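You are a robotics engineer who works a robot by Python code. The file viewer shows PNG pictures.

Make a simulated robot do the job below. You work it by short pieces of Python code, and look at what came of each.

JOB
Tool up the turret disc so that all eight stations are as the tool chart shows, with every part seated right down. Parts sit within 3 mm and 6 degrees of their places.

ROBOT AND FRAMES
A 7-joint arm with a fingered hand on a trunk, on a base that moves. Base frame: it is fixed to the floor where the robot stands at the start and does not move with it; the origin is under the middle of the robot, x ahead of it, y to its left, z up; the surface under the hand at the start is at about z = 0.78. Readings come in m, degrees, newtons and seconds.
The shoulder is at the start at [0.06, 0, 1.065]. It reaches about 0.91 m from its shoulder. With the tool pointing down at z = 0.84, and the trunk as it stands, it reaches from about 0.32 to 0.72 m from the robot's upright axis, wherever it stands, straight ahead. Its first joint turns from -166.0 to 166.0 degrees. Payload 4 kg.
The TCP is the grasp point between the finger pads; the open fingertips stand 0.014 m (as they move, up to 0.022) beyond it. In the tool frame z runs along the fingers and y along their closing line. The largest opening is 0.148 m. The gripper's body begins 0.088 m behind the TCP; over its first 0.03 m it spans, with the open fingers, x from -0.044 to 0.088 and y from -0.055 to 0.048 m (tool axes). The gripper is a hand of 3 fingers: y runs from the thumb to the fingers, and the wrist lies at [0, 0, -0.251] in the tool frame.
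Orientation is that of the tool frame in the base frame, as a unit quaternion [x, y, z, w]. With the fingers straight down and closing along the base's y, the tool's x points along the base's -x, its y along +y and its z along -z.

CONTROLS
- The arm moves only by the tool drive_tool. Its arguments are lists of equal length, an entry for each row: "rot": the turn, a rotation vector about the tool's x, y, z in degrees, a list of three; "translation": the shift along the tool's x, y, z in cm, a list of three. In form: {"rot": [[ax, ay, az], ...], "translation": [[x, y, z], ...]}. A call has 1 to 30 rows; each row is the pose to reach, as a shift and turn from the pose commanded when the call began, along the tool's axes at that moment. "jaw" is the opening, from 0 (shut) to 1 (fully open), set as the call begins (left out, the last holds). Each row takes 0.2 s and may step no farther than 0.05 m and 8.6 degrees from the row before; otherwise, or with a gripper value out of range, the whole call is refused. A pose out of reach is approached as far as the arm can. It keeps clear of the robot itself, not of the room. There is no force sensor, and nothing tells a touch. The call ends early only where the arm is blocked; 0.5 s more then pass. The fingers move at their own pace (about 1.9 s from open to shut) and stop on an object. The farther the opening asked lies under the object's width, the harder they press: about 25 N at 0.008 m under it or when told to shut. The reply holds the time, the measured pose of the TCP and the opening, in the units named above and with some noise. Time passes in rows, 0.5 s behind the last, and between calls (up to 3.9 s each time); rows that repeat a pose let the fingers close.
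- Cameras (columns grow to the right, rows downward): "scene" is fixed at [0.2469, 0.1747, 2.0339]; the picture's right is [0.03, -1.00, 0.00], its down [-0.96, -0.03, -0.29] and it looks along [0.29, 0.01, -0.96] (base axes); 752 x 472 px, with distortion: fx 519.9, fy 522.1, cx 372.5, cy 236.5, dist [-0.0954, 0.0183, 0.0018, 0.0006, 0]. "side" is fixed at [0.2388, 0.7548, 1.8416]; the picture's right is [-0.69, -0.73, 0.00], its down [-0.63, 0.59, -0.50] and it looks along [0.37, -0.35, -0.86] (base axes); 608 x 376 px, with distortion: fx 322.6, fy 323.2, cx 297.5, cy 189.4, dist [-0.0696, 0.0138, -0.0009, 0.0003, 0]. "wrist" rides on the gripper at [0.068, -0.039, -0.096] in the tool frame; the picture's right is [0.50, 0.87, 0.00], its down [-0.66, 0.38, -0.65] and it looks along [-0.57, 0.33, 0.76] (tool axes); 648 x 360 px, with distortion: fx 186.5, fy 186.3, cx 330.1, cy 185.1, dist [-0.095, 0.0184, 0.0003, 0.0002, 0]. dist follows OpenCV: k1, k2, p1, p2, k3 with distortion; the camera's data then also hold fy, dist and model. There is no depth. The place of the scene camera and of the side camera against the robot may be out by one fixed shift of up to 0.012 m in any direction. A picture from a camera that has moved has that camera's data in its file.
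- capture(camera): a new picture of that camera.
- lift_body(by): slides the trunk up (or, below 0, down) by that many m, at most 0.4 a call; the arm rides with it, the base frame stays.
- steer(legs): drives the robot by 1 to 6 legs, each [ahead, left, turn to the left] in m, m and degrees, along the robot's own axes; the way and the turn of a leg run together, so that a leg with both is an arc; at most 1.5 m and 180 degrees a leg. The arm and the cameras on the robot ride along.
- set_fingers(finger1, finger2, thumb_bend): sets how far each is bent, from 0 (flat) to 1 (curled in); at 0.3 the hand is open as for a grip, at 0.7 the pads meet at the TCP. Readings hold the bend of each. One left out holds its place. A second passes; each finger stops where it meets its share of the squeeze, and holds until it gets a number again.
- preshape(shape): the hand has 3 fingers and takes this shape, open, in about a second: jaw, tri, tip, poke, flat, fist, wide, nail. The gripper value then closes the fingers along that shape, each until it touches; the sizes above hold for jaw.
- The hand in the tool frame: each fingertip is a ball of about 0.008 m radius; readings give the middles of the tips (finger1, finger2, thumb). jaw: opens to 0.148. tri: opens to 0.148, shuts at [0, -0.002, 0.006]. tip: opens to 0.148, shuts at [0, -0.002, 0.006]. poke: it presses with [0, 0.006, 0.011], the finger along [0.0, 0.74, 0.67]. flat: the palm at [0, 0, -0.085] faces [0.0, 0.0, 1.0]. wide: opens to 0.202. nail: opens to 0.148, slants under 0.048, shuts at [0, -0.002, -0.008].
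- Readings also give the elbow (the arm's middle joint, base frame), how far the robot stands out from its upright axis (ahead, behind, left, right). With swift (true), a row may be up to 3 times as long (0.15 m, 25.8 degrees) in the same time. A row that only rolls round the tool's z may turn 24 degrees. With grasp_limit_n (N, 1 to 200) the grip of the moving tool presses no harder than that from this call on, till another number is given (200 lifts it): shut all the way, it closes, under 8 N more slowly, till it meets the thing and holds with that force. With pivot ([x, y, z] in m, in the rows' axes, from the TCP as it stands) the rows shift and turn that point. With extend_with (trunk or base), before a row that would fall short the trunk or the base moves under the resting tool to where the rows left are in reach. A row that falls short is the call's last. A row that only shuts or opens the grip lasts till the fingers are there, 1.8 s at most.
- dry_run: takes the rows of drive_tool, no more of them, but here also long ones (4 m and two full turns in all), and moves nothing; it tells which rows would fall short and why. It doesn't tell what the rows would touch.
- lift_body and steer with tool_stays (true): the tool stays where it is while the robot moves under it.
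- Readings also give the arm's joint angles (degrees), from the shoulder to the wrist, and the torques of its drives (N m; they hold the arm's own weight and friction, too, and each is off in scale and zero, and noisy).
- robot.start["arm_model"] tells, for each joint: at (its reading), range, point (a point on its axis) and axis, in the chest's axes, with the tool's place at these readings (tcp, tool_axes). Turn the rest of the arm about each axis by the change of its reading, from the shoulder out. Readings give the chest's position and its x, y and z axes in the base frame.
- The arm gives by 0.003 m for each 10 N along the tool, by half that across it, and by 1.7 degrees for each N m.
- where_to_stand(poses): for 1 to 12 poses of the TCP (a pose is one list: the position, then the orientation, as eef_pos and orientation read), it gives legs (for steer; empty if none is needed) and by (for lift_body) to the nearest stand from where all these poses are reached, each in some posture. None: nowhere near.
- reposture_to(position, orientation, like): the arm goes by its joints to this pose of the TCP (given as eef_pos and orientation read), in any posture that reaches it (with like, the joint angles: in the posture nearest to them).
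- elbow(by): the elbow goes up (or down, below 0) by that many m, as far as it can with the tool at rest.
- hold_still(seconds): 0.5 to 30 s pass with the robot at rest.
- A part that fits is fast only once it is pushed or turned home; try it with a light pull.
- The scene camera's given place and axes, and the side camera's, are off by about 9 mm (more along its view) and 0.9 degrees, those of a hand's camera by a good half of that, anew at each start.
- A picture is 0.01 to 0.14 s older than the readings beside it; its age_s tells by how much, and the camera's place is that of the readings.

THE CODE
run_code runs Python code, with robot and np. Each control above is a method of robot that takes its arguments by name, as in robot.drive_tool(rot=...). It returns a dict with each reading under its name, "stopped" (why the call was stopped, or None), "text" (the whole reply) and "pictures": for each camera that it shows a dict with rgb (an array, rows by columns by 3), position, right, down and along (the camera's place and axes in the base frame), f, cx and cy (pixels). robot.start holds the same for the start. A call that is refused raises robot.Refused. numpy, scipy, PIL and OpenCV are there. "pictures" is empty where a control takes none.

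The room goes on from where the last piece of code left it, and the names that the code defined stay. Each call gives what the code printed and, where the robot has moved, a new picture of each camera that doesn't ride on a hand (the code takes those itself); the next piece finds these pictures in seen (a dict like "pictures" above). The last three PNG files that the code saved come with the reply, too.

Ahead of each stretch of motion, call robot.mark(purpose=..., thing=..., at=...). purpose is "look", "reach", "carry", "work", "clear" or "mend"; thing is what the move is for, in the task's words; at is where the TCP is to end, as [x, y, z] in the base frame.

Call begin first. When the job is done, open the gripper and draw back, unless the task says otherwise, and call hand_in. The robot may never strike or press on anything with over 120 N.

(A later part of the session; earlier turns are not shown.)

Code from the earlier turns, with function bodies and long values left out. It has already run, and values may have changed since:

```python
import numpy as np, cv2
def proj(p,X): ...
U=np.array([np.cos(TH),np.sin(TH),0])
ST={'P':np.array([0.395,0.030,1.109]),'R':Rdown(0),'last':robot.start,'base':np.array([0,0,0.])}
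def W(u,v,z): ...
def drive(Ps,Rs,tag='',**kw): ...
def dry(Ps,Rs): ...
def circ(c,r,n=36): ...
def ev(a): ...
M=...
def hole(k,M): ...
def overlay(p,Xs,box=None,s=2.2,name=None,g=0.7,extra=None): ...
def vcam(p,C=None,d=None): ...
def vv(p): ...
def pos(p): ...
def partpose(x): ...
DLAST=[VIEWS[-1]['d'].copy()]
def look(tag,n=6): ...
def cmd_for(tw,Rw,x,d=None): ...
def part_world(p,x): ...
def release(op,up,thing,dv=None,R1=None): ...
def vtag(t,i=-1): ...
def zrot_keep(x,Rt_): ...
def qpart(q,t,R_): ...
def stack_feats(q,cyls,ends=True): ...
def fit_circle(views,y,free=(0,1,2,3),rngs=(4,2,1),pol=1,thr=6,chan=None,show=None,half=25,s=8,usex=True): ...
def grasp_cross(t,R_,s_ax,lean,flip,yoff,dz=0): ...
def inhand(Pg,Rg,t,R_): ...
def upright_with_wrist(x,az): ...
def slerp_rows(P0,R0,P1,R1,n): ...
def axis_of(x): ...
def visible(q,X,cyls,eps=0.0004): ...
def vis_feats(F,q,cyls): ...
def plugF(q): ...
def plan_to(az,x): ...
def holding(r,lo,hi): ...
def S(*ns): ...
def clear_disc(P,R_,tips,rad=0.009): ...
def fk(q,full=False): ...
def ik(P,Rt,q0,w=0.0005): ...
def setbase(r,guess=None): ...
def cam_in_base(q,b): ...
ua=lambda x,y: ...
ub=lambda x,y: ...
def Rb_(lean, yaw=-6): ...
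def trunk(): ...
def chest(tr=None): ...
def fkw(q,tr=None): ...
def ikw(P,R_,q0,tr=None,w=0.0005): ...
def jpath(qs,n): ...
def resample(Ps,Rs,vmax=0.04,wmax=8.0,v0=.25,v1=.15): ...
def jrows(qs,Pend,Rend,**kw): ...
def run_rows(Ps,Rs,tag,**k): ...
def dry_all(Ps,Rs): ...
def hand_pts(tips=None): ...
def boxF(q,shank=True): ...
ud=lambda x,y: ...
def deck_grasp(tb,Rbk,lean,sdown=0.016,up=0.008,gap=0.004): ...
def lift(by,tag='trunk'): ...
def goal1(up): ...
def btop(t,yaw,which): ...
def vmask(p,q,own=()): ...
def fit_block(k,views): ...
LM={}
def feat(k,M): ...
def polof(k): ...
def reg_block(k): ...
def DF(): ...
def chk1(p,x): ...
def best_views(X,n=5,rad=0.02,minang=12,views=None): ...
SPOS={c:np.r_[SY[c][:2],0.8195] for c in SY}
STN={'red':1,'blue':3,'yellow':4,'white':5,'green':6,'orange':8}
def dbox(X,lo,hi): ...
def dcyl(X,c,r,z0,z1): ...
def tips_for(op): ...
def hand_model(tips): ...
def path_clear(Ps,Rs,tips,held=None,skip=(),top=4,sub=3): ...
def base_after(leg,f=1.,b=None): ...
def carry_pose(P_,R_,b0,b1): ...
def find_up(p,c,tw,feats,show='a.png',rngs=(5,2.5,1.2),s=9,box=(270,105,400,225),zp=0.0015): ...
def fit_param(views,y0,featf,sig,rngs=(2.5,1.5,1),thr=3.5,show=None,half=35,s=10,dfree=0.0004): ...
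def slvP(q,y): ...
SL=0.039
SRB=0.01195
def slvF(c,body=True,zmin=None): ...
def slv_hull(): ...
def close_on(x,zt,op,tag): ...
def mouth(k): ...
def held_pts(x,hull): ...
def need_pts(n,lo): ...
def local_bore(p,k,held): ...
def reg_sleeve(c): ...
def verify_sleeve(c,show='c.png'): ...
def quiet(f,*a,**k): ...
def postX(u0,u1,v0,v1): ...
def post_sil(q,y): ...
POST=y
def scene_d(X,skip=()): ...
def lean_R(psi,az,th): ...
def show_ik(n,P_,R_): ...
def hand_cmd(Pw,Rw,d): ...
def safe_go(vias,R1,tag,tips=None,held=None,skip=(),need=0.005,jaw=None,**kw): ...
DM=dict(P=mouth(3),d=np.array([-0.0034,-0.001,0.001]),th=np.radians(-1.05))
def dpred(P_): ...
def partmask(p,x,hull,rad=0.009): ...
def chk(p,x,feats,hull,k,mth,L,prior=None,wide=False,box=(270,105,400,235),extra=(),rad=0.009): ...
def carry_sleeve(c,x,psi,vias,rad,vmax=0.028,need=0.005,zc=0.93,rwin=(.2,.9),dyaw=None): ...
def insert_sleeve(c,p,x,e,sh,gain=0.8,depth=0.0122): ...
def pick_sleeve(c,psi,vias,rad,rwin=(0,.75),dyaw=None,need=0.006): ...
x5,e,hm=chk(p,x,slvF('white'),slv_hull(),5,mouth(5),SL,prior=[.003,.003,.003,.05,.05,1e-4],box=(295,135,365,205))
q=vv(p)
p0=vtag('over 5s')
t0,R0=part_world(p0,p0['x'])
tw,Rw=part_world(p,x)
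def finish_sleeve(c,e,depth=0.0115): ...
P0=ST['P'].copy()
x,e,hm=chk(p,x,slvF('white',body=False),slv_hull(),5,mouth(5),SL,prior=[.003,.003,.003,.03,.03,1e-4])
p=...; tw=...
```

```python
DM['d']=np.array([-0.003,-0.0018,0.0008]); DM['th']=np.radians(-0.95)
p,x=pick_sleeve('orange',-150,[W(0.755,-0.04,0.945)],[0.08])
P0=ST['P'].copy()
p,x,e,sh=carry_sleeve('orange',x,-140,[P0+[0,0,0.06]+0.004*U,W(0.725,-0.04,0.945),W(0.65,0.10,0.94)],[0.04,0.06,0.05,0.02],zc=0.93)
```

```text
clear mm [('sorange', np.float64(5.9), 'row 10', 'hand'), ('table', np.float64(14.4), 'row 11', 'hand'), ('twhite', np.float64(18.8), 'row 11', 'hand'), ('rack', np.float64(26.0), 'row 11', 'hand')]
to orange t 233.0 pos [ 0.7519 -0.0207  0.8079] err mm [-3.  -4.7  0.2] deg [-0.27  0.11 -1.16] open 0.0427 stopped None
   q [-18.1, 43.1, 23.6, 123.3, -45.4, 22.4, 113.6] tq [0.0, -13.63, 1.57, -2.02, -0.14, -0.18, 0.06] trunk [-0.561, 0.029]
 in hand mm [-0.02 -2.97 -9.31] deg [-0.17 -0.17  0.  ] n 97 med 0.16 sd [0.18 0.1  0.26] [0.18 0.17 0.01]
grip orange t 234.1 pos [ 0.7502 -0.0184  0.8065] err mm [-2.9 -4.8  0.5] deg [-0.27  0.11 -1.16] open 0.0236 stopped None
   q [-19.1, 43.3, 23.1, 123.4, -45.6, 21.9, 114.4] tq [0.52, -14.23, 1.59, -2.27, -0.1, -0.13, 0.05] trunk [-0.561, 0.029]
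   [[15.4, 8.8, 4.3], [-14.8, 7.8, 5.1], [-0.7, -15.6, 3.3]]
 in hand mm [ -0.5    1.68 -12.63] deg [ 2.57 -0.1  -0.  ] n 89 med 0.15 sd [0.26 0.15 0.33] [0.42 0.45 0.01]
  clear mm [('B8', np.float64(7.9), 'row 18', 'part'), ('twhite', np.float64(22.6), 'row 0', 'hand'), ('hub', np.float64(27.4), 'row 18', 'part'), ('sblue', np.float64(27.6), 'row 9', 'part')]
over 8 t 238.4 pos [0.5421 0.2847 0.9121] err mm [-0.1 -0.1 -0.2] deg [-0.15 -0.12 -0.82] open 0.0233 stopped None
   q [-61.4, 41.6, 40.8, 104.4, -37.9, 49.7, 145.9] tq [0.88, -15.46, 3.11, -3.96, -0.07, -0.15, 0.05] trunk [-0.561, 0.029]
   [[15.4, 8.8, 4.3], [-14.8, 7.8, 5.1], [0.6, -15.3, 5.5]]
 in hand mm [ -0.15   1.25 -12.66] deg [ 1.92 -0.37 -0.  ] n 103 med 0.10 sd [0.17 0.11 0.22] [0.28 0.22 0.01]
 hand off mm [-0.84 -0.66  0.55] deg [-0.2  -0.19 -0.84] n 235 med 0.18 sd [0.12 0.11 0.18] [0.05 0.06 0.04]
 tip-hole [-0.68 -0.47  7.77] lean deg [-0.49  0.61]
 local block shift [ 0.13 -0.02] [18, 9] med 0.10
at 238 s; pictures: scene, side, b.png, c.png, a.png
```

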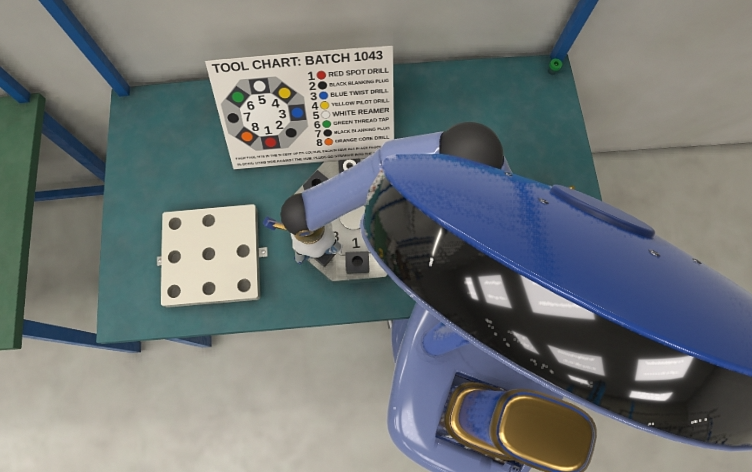

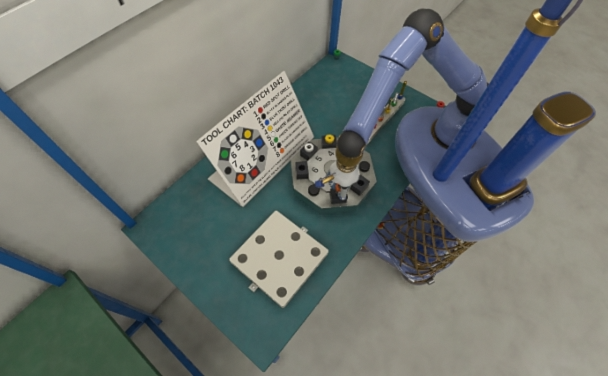

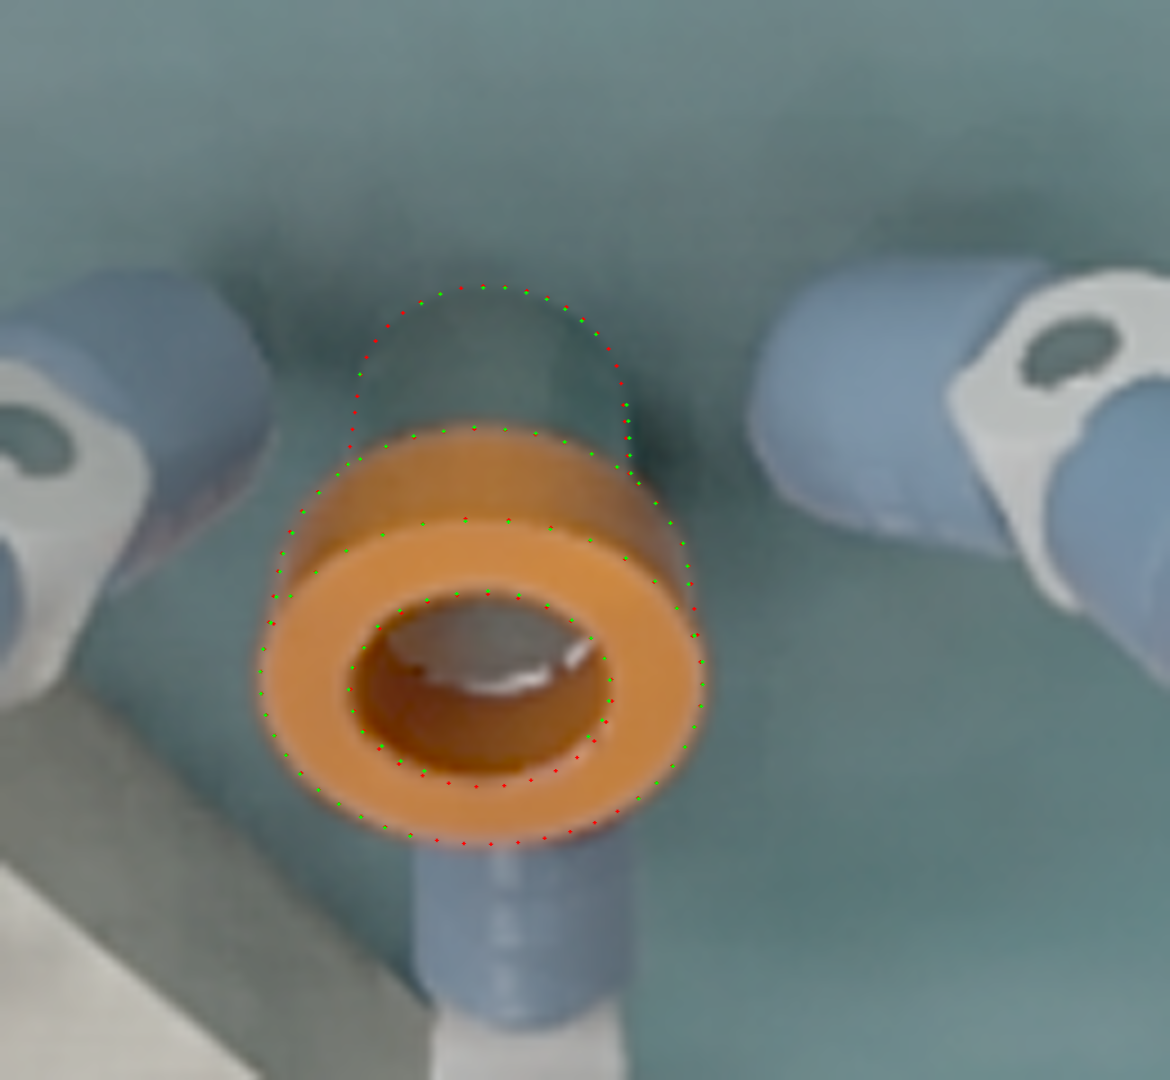

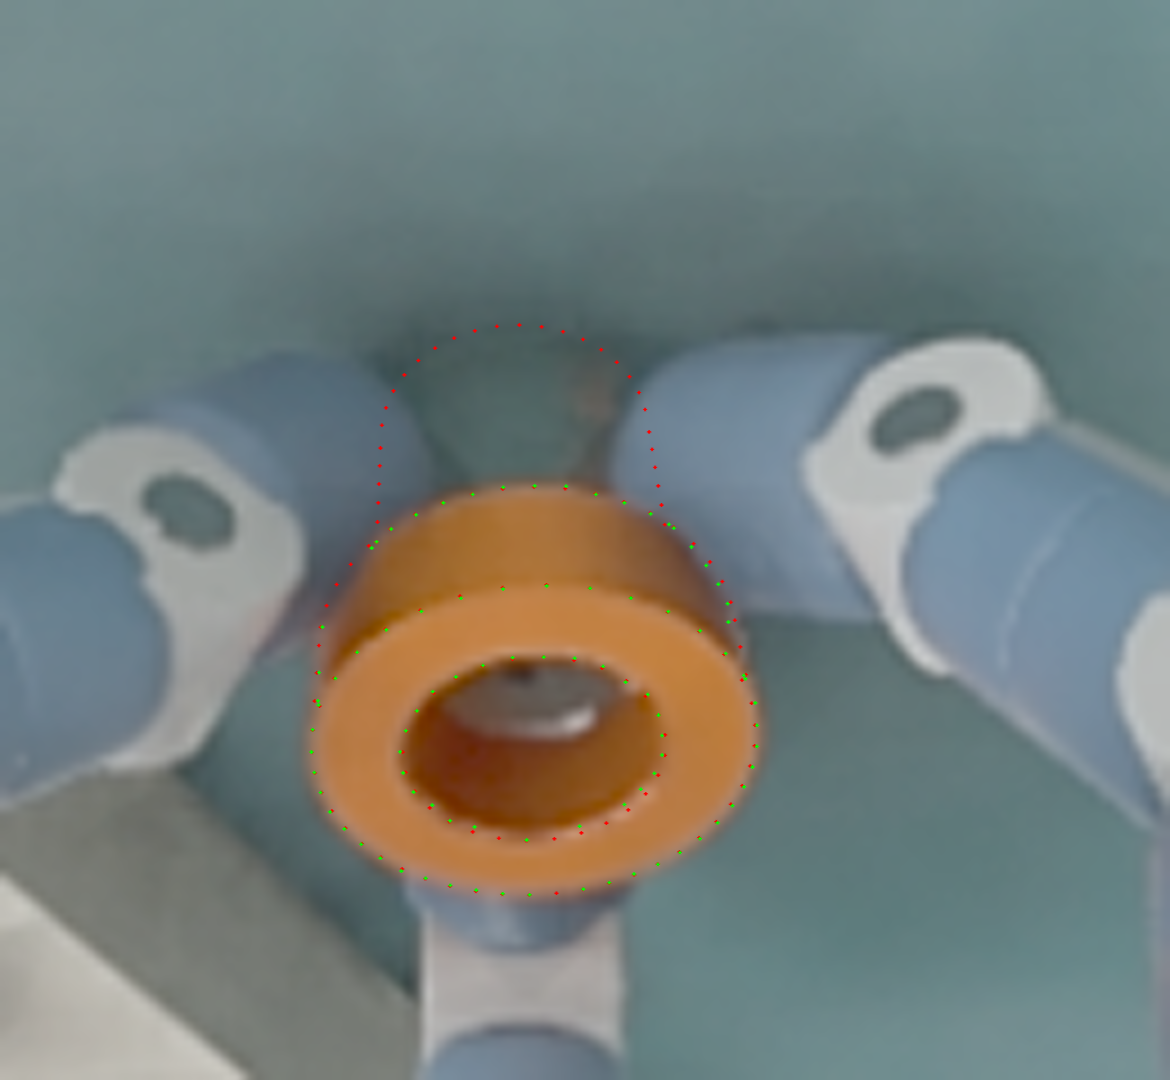

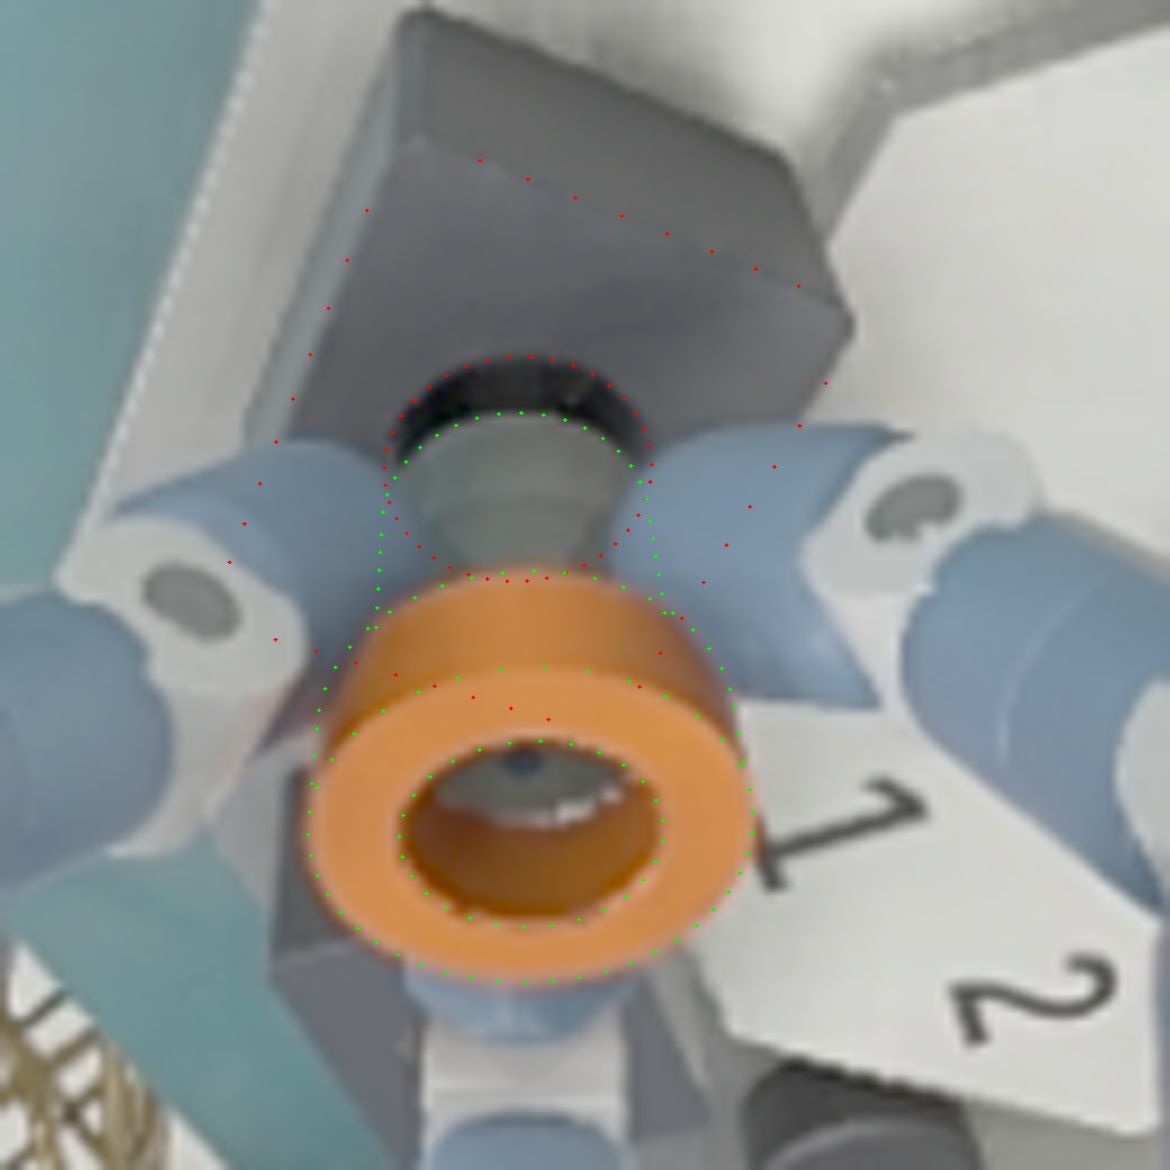

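```python
def camdir(p,mth): d=vcam(p)['position']-mth; d[2]=0; return d/np.linalg.norm(d)
def insert2(c,p,x,e,sh,bias=0.0003,tol=0.00048):
    k=STN[c]; PRI=[.003,.003,.003,.05,.05,1e-4]
    for it in range(3):
        off=e+bias*camdir(p,mouth(k))-sh; off[2]=0; tw,Rw=part_world(p,x); lean=np.degrees(np.arccos(Rw.apply([0,0,1.])[2]))
        print(' offset',np.round(off*1000,2),'lean',round(lean,2))
        if e[2]<0.0035 and np.linalg.norm(off)<tol: break
        if lean>1.5: Pa,Ra=cmd_for(mouth(k)+sh-bias*camdir(p,mouth(k))+[0,0,SL+0.0016],zrot_keep(x,pos(p)[1]),x)
        else: Pa,Ra=ST['P']-off-[0,0,e[2]-0.0016],ST['R']
        if e[2]<0.0035 and np.linalg.norm(off)<0.0009: ST_=drive([Pa],[Ra],'nudge %d'%k); e=e-off; e[2]=0.0016; break
        r=drive([Pa+[0,0,max(0,e[2]-0.0016)*.4],Pa],[Ra]*2,'align %d'%k)
        p=look('align %ds'%k,10); x,e,hm=chk(p,x,slvF(c),slv_hull(),k,mouth(k),SL,prior=PRI,box=(295,135,365,205))
    else: return p,x,e,False
    P0=ST['P'].copy(); D=e[2]+0.0056
    r=drive([P0-[0,0,D*f] for f in(.3,.62,1)],[ST['R']]*3,'enter %d'%k)
    p=look('enter %ds'%k,8); x,e,hm=chk(p,x,slvF(c,body=False),slv_hull(),k,mouth(k),SL,prior=[.003,.003,.003,.03,.03,1e-4])
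    if e[2]>-0.0038: return p,x,e,False
    p,tw=finish_sleeve(c,e); return p,x,tw,True
p,x,tw,ok=insert2('orange',p,x,e,sh); print(ok)
```

```text
offset [-0.76 -0.16  0.  ] lean 0.78
align 8 t 239.0 pos [0.5436 0.2851 0.9066] err mm [0.6 0.1 0.5] deg [-0.15 -0.12 -0.82] open 0.0233 stopped None
   q [-61.8, 42.3, 40.2, 104.4, -38.4, 49.0, 146.1] tq [0.1, -15.47, 2.87, -3.84, -0.17, -0.14, 0.09] trunk [-0.561, 0.029]
 in hand mm [ -0.2    1.3  -12.57] deg [ 1.71 -0.46 -0.  ] n 104 med 0.14 sd [0.17 0.11 0.23] [0.29 0.26 0.01]
 hand off mm [-0.43 -0.37 -0.03] deg [-0.15 -0.18 -0.83] n 221 med 0.19 sd [0.14 0.14 0.19] [0.05 0.07 0.05]
 tip-hole [ 0.54 -0.22  0.94] lean deg [-0.56  0.77]
 offset [0.47 0.09 0.  ] lean 0.96
nudge 8 t 239.6 pos [0.5423 0.2842 0.9065] err mm [-0.2 -0.7 -0.3] deg [-0.15 -0.12 -0.82] open 0.0233 stopped None
   q [-61.9, 42.2, 40.2, 104.4, -38.4, 49.0, 146.2] tq [0.28, -15.41, 3.05, -4.07, -0.11, -0.06, 0.07] trunk [-0.561, 0.029]
enter 8 t 240.6 pos [0.5443 0.2848 0.9039] err mm [ 1.8 -0.1  4.3] deg [ 0.22  0.17 -0.81] open 0.0235 stopped None
   q [-62.1, 42.6, 39.7, 104.5, -38.8, 48.2, 146.5] tq [-0.2, -11.84, 2.15, -3.19, -0.06, -0.52, 0.06] trunk [-0.561, 0.029]
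 in hand mm [ -1.21   2.73 -13.46] deg [4.36 1.48 0.  ] n 90 med 0.13 sd [0.25 0.15 0.31] [0.44 0.4  0.01]
 hand off mm [-0.37 -0.04  2.9 ] deg [ 0.02 -0.09 -0.86] n 219 med 0.22 sd [0.15 0.14 0.18] [0.05 0.07 0.06]
 tip-hole [-0.    0.6  -1.71] lean deg [ 0.14 -2.63]
False
at 241 s; pictures: scene, side, a.png
```

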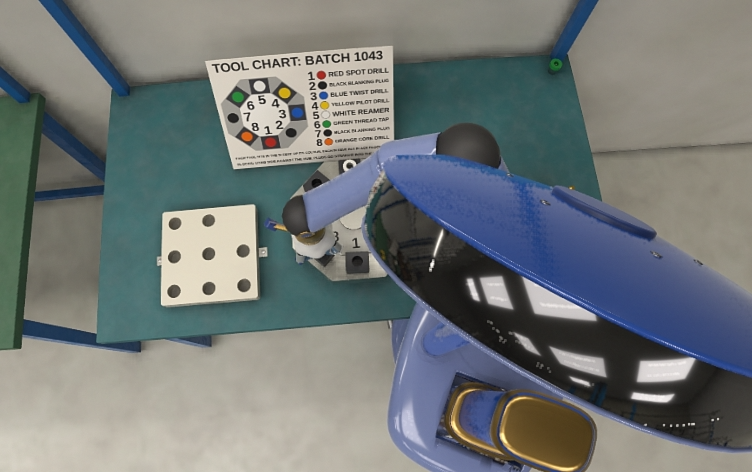

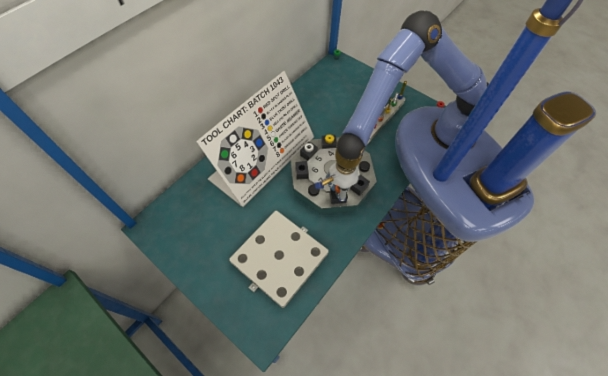

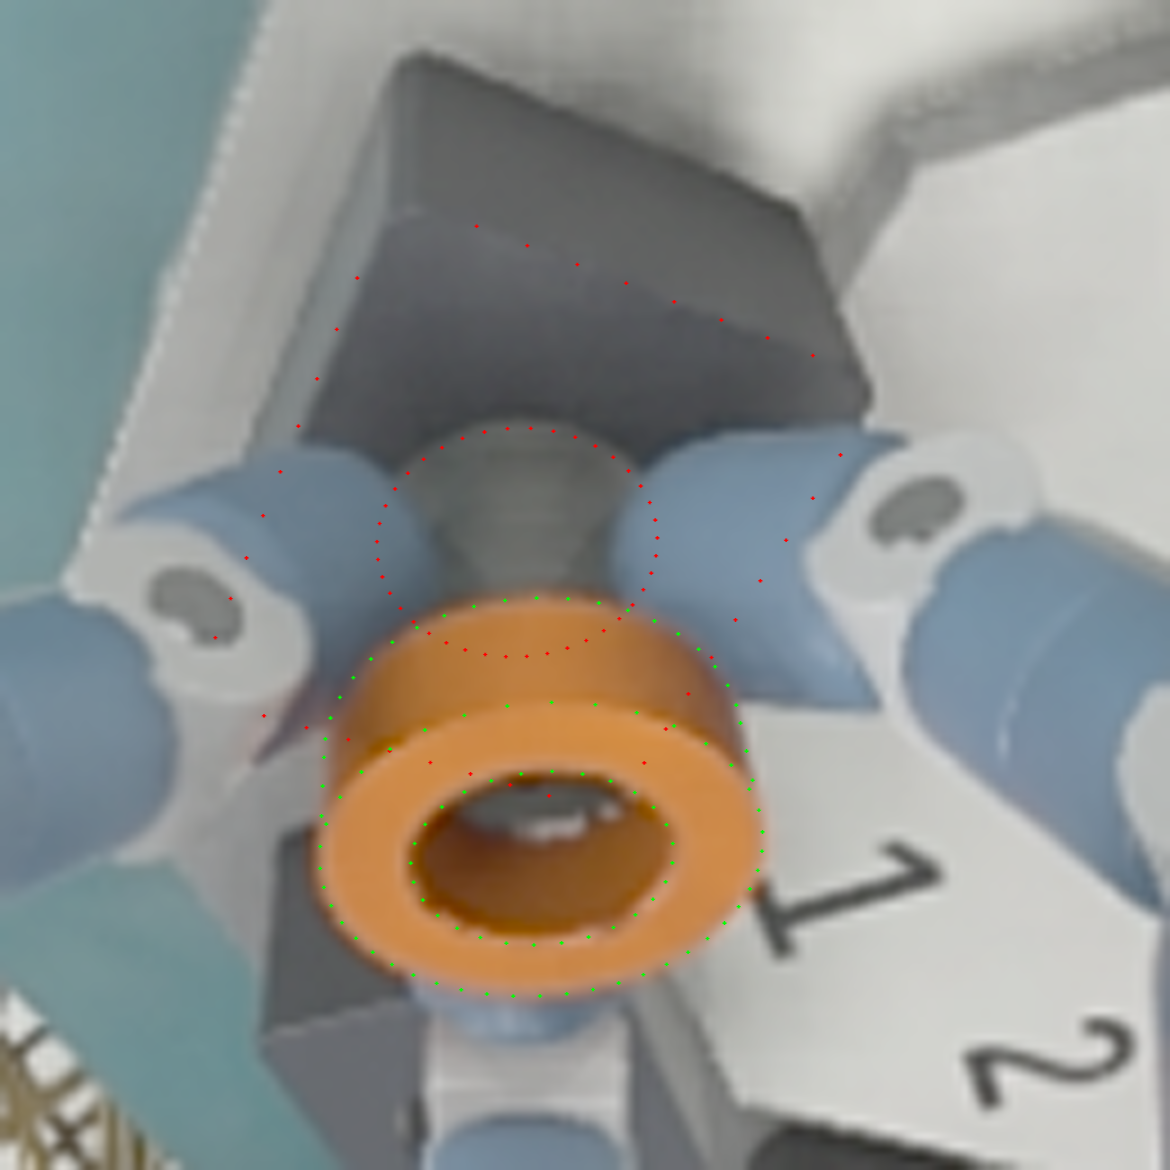

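```python
robot.mark(purpose='mend',thing='orange sleeve caught on the rim of block 8',at=(mouth(8)+[0,0,0.015]).tolist())
cd=camdir(p,mouth(8)); P0=ST['P'].copy(); up=np.array([0,0,1.])
r=drive([P0+up*0.003-cd*0.0005,P0+up*0.0037-cd*0.0013,P0+up*0.002-cd*0.0012,P0-cd*0.001],[ST['R']]*4,'slide 8')
DLAST[0][2]=0.0003
p=look('enter 8s',8); x,e,hm=chk(p,vtag('align 8s')['x'],slvF('orange',body=False),slv_hull(),8,mouth(8),SL,prior=[.003,.003,.003,.03,.03,1e-4])
if e[2]<-0.004:
    robot.mark(purpose='carry',thing='orange sleeve for station 8',at=(mouth(8)+[0,0,0.015]).tolist())
    p,tw=finish_sleeve('orange',e,0.012)
```

```text
slide 8 t 241.7 pos [0.5421 0.2845 0.9007] err mm [-0.2  0.6  1.1] deg [-0.14  0.14 -0.71] open 0.023 stopped None
   q [-62.2, 42.7, 39.4, 104.7, -38.8, 48.0, 146.5] tq [0.23, -15.15, 2.89, -4.21, -0.15, -0.13, 0.09] trunk [-0.561, 0.029]
 in hand mm [  0.11   1.78 -12.46] deg [ 2.92 -1.14 -0.  ] n 90 med 0.13 sd [0.25 0.14 0.31] [0.48 0.44 0.01]
 hand off mm [-0.15 -0.27  0.48] deg [-0.16 -0.08 -0.86] n 220 med 0.21 sd [0.14 0.13 0.17] [0.05 0.06 0.05]
 tip-hole [-0.23 -1.07 -5.18] lean deg [0.88 0.46]
deeper 8 t 242.5 pos [0.5429 0.2847 0.8927] err mm [ 0.6  0.8 -0.1] deg [-0.14  0.14 -0.71] open 0.0232 stopped None
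   q [-62.7, 43.4, 38.8, 104.7, -39.3, 47.3, 146.8] tq [0.99, -15.21, 2.81, -3.66, -0.17, -0.23, 0.06] trunk [-0.561, 0.029]
release t 244.8 pos [0.5432 0.2853 0.9435] err mm [0.9 1.4 0.7] deg [-0.14  0.14 -0.71] open 0.0437 stopped None
   q [-60.5, 38.1, 42.0, 103.5, -34.3, 52.8, 143.0] tq [0.04, -14.06, 2.77, -4.52, -0.09, 0.0, 0.07] trunk [-0.561, 0.029]
 hand off mm [-0.09  0.69  0.75] deg [-0.15 -0.09 -0.87] n 249 med 0.19 sd [0.15 0.14 0.2 ] [0.06 0.07 0.05]
 in hand mm [-1.27 -1.04 54.26] deg [ 2.57 -0.3  -0.  ] n 90 med 0.09 sd [0.26 0.14 0.54] [0.22 0.22 0.01]
 sleeve orange top - seat [-0.19 -0.75 -0.22]
at 245 s; pictures: scene, side, a.png, c.png
```

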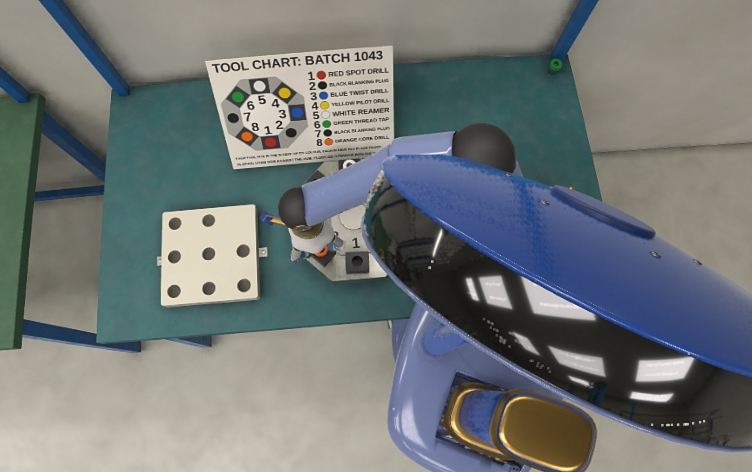

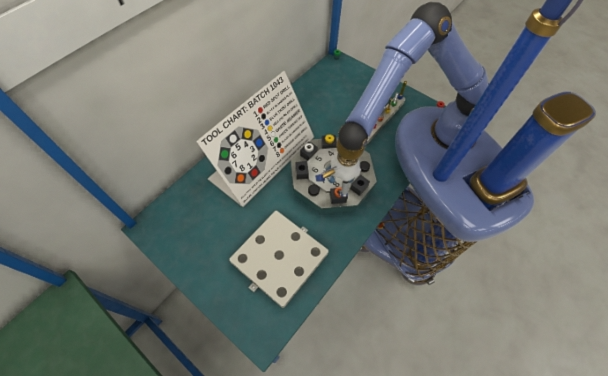

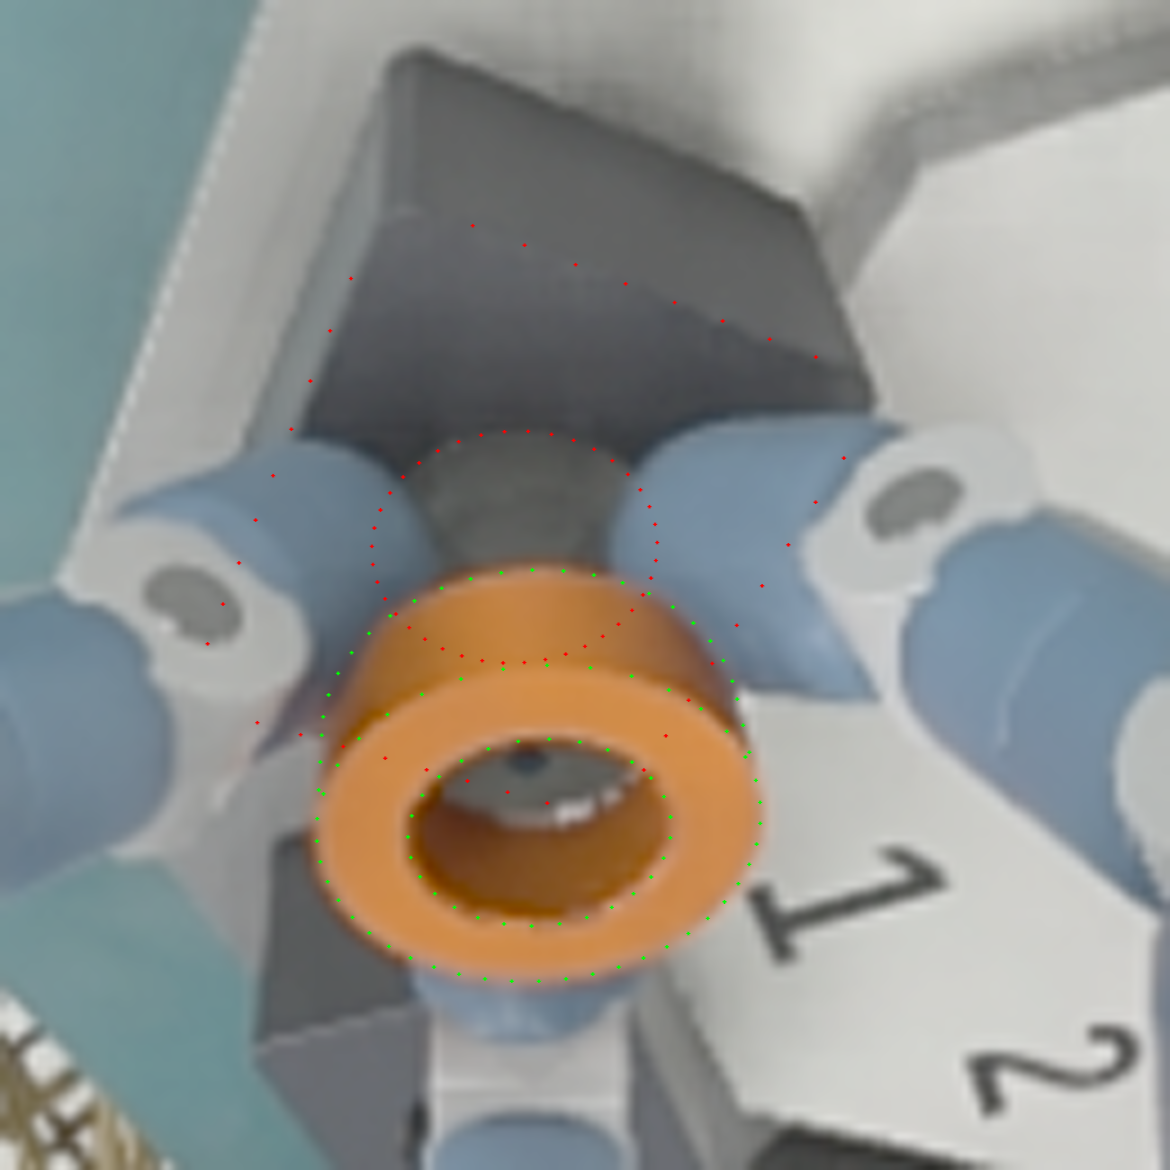

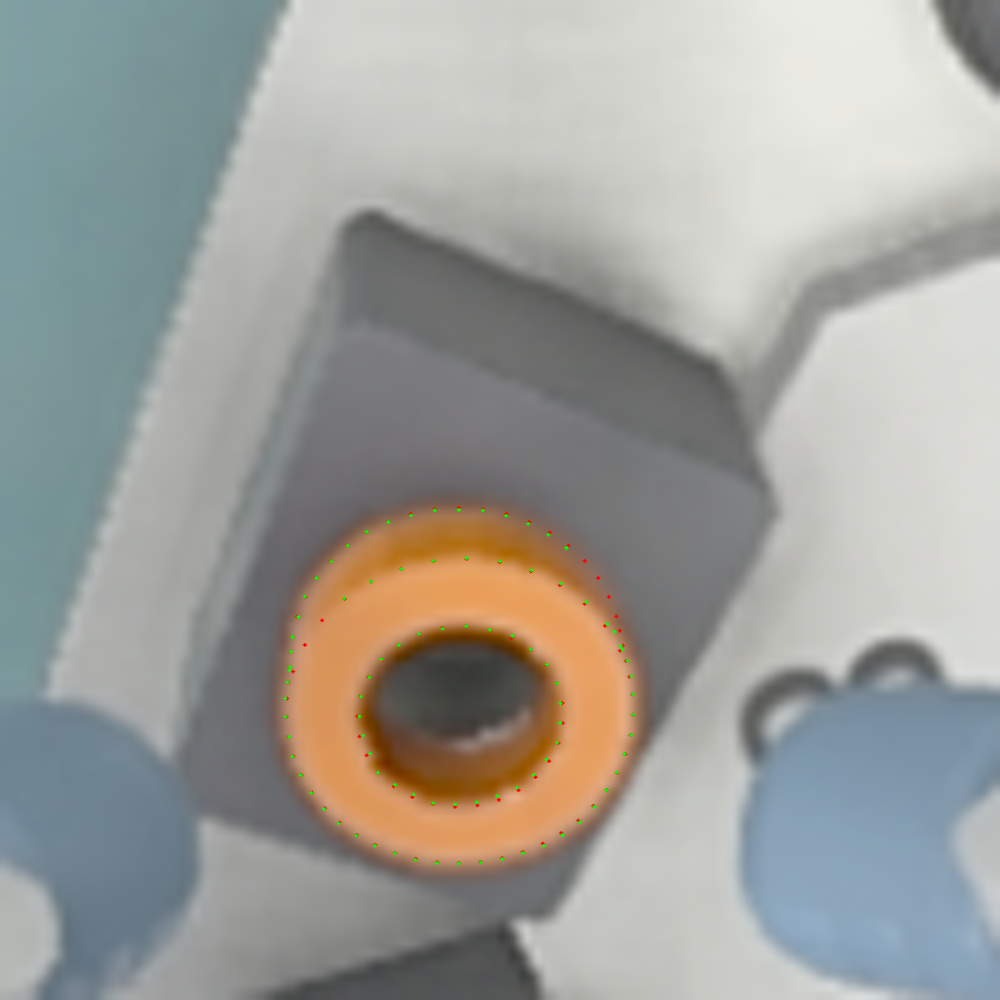

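```python
DM['d']=np.array([-0.003,-0.0015,0.0008]); DM['th']=np.radians(-0.95)
RG=lean_R(-111,159,21); ZC=0.8015
Cg=np.r_[SPOS['green'][:2],ZC]; PGw=Cg-RG.apply([0,0,0.006]); back=ev(M['dth']+159)
DLAST[0]=dpred(Cg); Ph,Rh=hand_cmd(PGw+[0,0,0.045]+0.012*back,RG,DLAST[0])
keep=ST['P'],ST['R']; ST['P'],ST['R']=PGw+[0,0,0.04],RG; path_clear([PGw],[RG],tips_for(0.046),sub=20); ST['P'],ST['R']=keep
print(dry([Ph+0.05*back+[0,0,0.05],hand_cmd(PGw,RG,DLAST[0])[0]],[Rh]*2).split('\n')[0])
robot.mark(purpose='reach',thing='green sleeve',at=PGw.tolist())
r=safe_go([W(0.70,0.0,0.95),Ph+0.10*back+[0,0,0.07],Ph],Rh,'to green',tips=tips_for(0.046),need=0.015,jaw=0.0475,vmax=0.042,rad=[0.1,0.08],rwin=(0.3,.85),v1=.12)
p=look('hover green',10); x=find_up(p,'green',SPOS['green'],slvF('green'),zp=0.002,box=(250,70,400,200),s=8)
tw,Rw=part_world(p,x); print((tw-SPOS['green'])*1000)
overlay(vv(p),postX(*POST),s=2.2,name='b.png');
```

```text
clear mm [('table', np.float64(2.4), 'row 0', 'hand'), ('sgreen', np.float64(4.9), 'row 0', 'hand'), ('post', np.float64(10.8), 'row 0', 'hand'), ('wall', np.float64(31.6), 'row 0', 'hand')]
every row is in reach
  clear mm [('sgreen', np.float64(21.6), 'row 23', 'hand'), ('post', np.float64(22.6), 'row 23', 'hand'), ('sorange', np.float64(39.7), 'row 1', 'hand'), ('wall', np.float64(43.2), 'row 23', 'hand')]
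to green t 250.1 pos [ 1.0967 -0.3205  0.8529] err mm [-9.2 -8.3  1.6] deg [-0.11  0.14 -0.94] open 0.0474 stopped None
   q [11.0, 73.7, 39.4, 51.5, -50.2, 46.6, 21.9] tq [0.6, -21.72, 3.16, -4.54, -0.25, -0.45, 0.06] trunk [-0.561, 0.029]
 in hand mm [ 0.38 -1.25 37.38] deg [20.79 -0.08 -0.  ] n 103 med 0.13 sd [0.23 0.13 0.47] [0.2  0.19 0.01]
[-1.7746  0.8305 -2.7445]
at 250 s; pictures: scene, side, a.png, b.png
```

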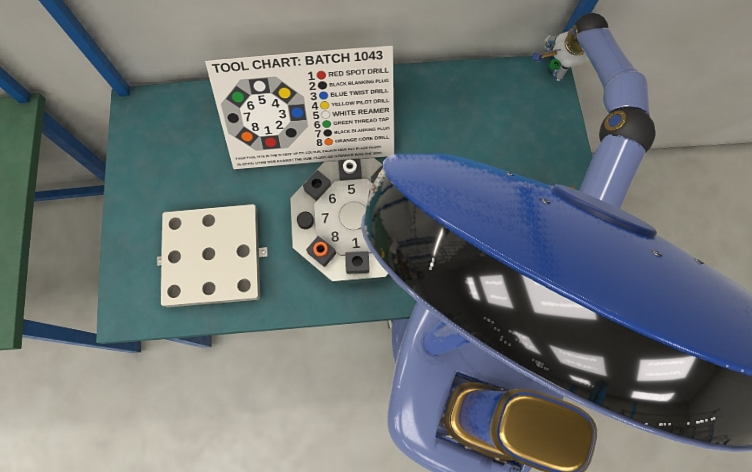

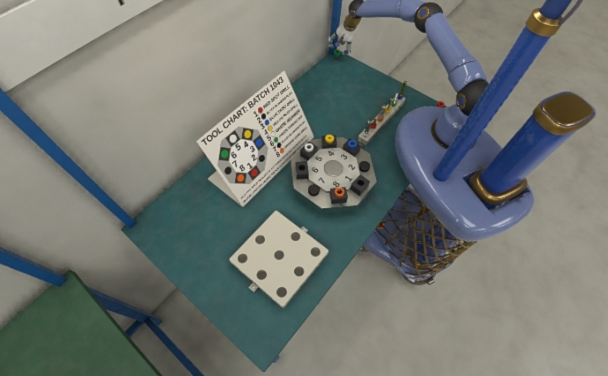

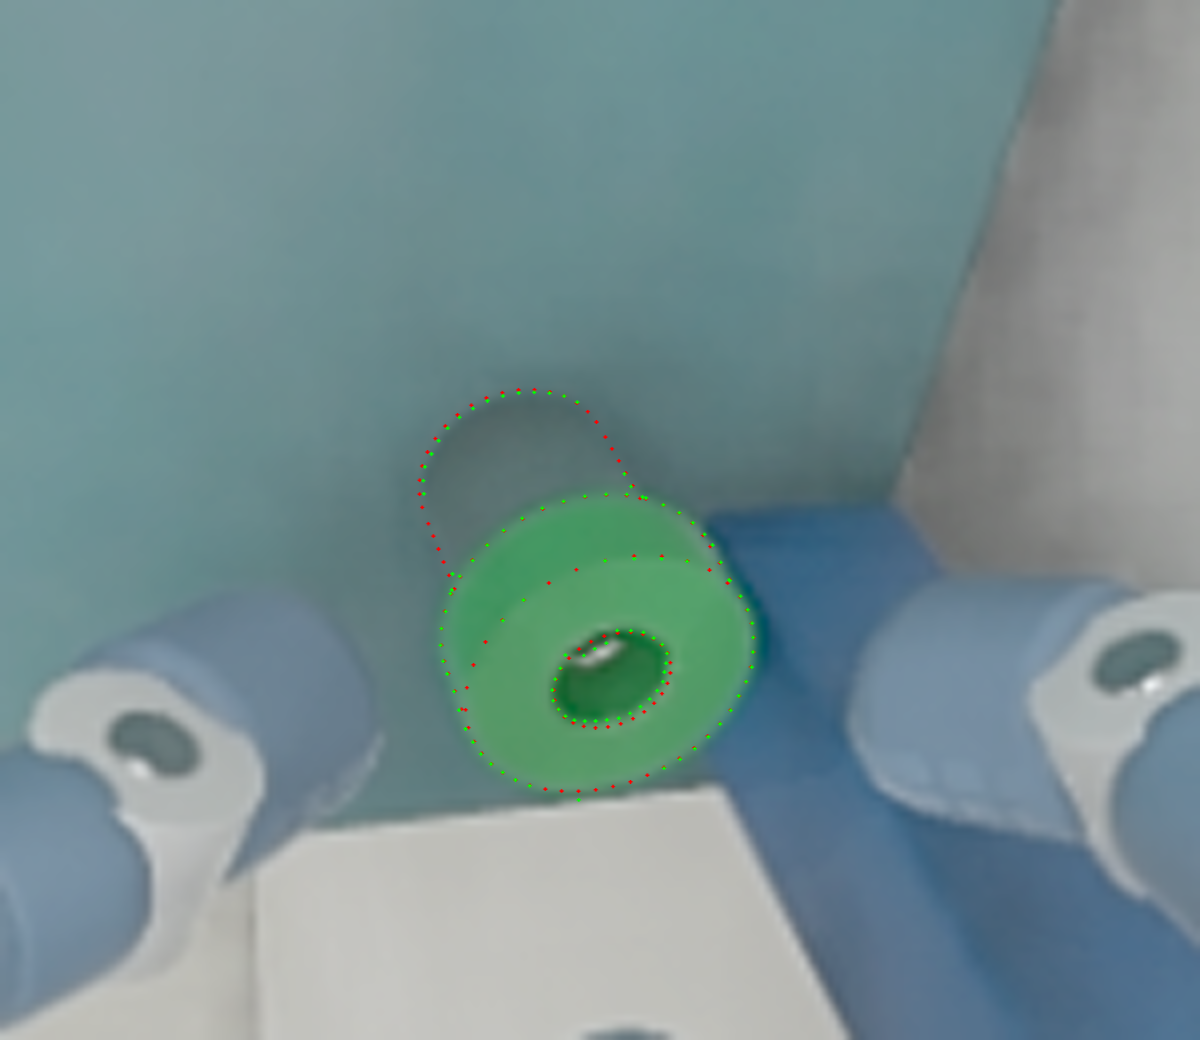

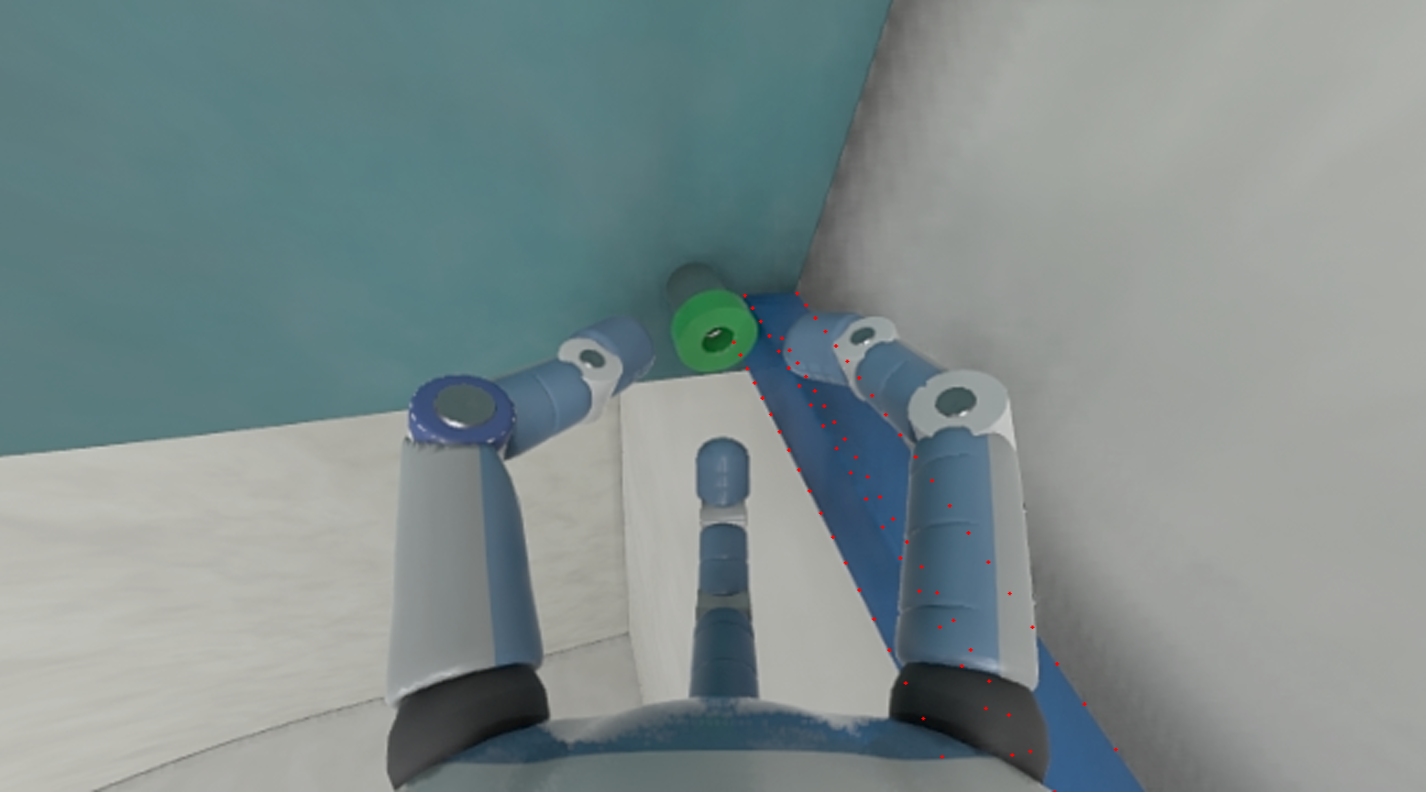

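```python
DLAST[0][:3]-=(tw-SPOS['green']); DLAST[0][2]-=0.001
Pg,Rg=hand_cmd(PGw,RG,DLAST[0])
r=safe_go([[Pg[0],Pg[1],Pg[2]+0.034],Pg],None,'down green',tips=tips_for(0.0475),need=0.0015,vmax=0.014,rad=0.008)
p=look('pre green',10); x=find_up(p,'green',SPOS['green'],slvF('green'),zp=0.002,box=(260,110,400,235),s=9)
tw,Rw=part_world(p,x); print((tw-SPOS['green'])*1000)
t_,R_=partpose(x); print('tips in sleeve frame',np.round(R_.inv().apply(np.array(r['fingertips'])-t_)*1000,1))
print('tip-plane centre in sleeve frame',np.round(R_.inv().apply(np.array([0,0,0.006])-t_)*1000,1))
```

```text
clear mm [('table', np.float64(2.1), 'row 4', 'hand'), ('sgreen', np.float64(5.7), 'row 2', 'hand'), ('post', np.float64(10.8), 'row 2', 'hand'), ('wall', np.float64(31.6), 'row 2', 'hand')]
down green t 251.6 pos [ 1.1061 -0.3234  0.8071] err mm [-9.7 -9.2  2.5] deg [-0.21  0.23 -0.79] open 0.0474 stopped None
   q [8.4, 81.0, 38.5, 42.9, -49.8, 45.7, 18.9] tq [0.87, -22.63, 2.7, -4.43, -0.24, -0.48, 0.08] trunk [-0.561, 0.029]
 in hand mm [ 0.95  5.3  -9.95] deg [21.05 -0.09 -0.  ] n 87 med 0.18 sd [0.22 0.14 0.31] [0.19 0.19 0.01]
[-0.5107  1.1095 -1.2125]
tips in sleeve frame [[ 16.   25.9 -11.2]
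 [ 15.  -27.  -11.2]
 [-28.6  -0.6 -28.2]]
tip-plane centre in sleeve frame [  0.8  -0.9 -16.8]
at 252 s; pictures: scene, side, a.png
```

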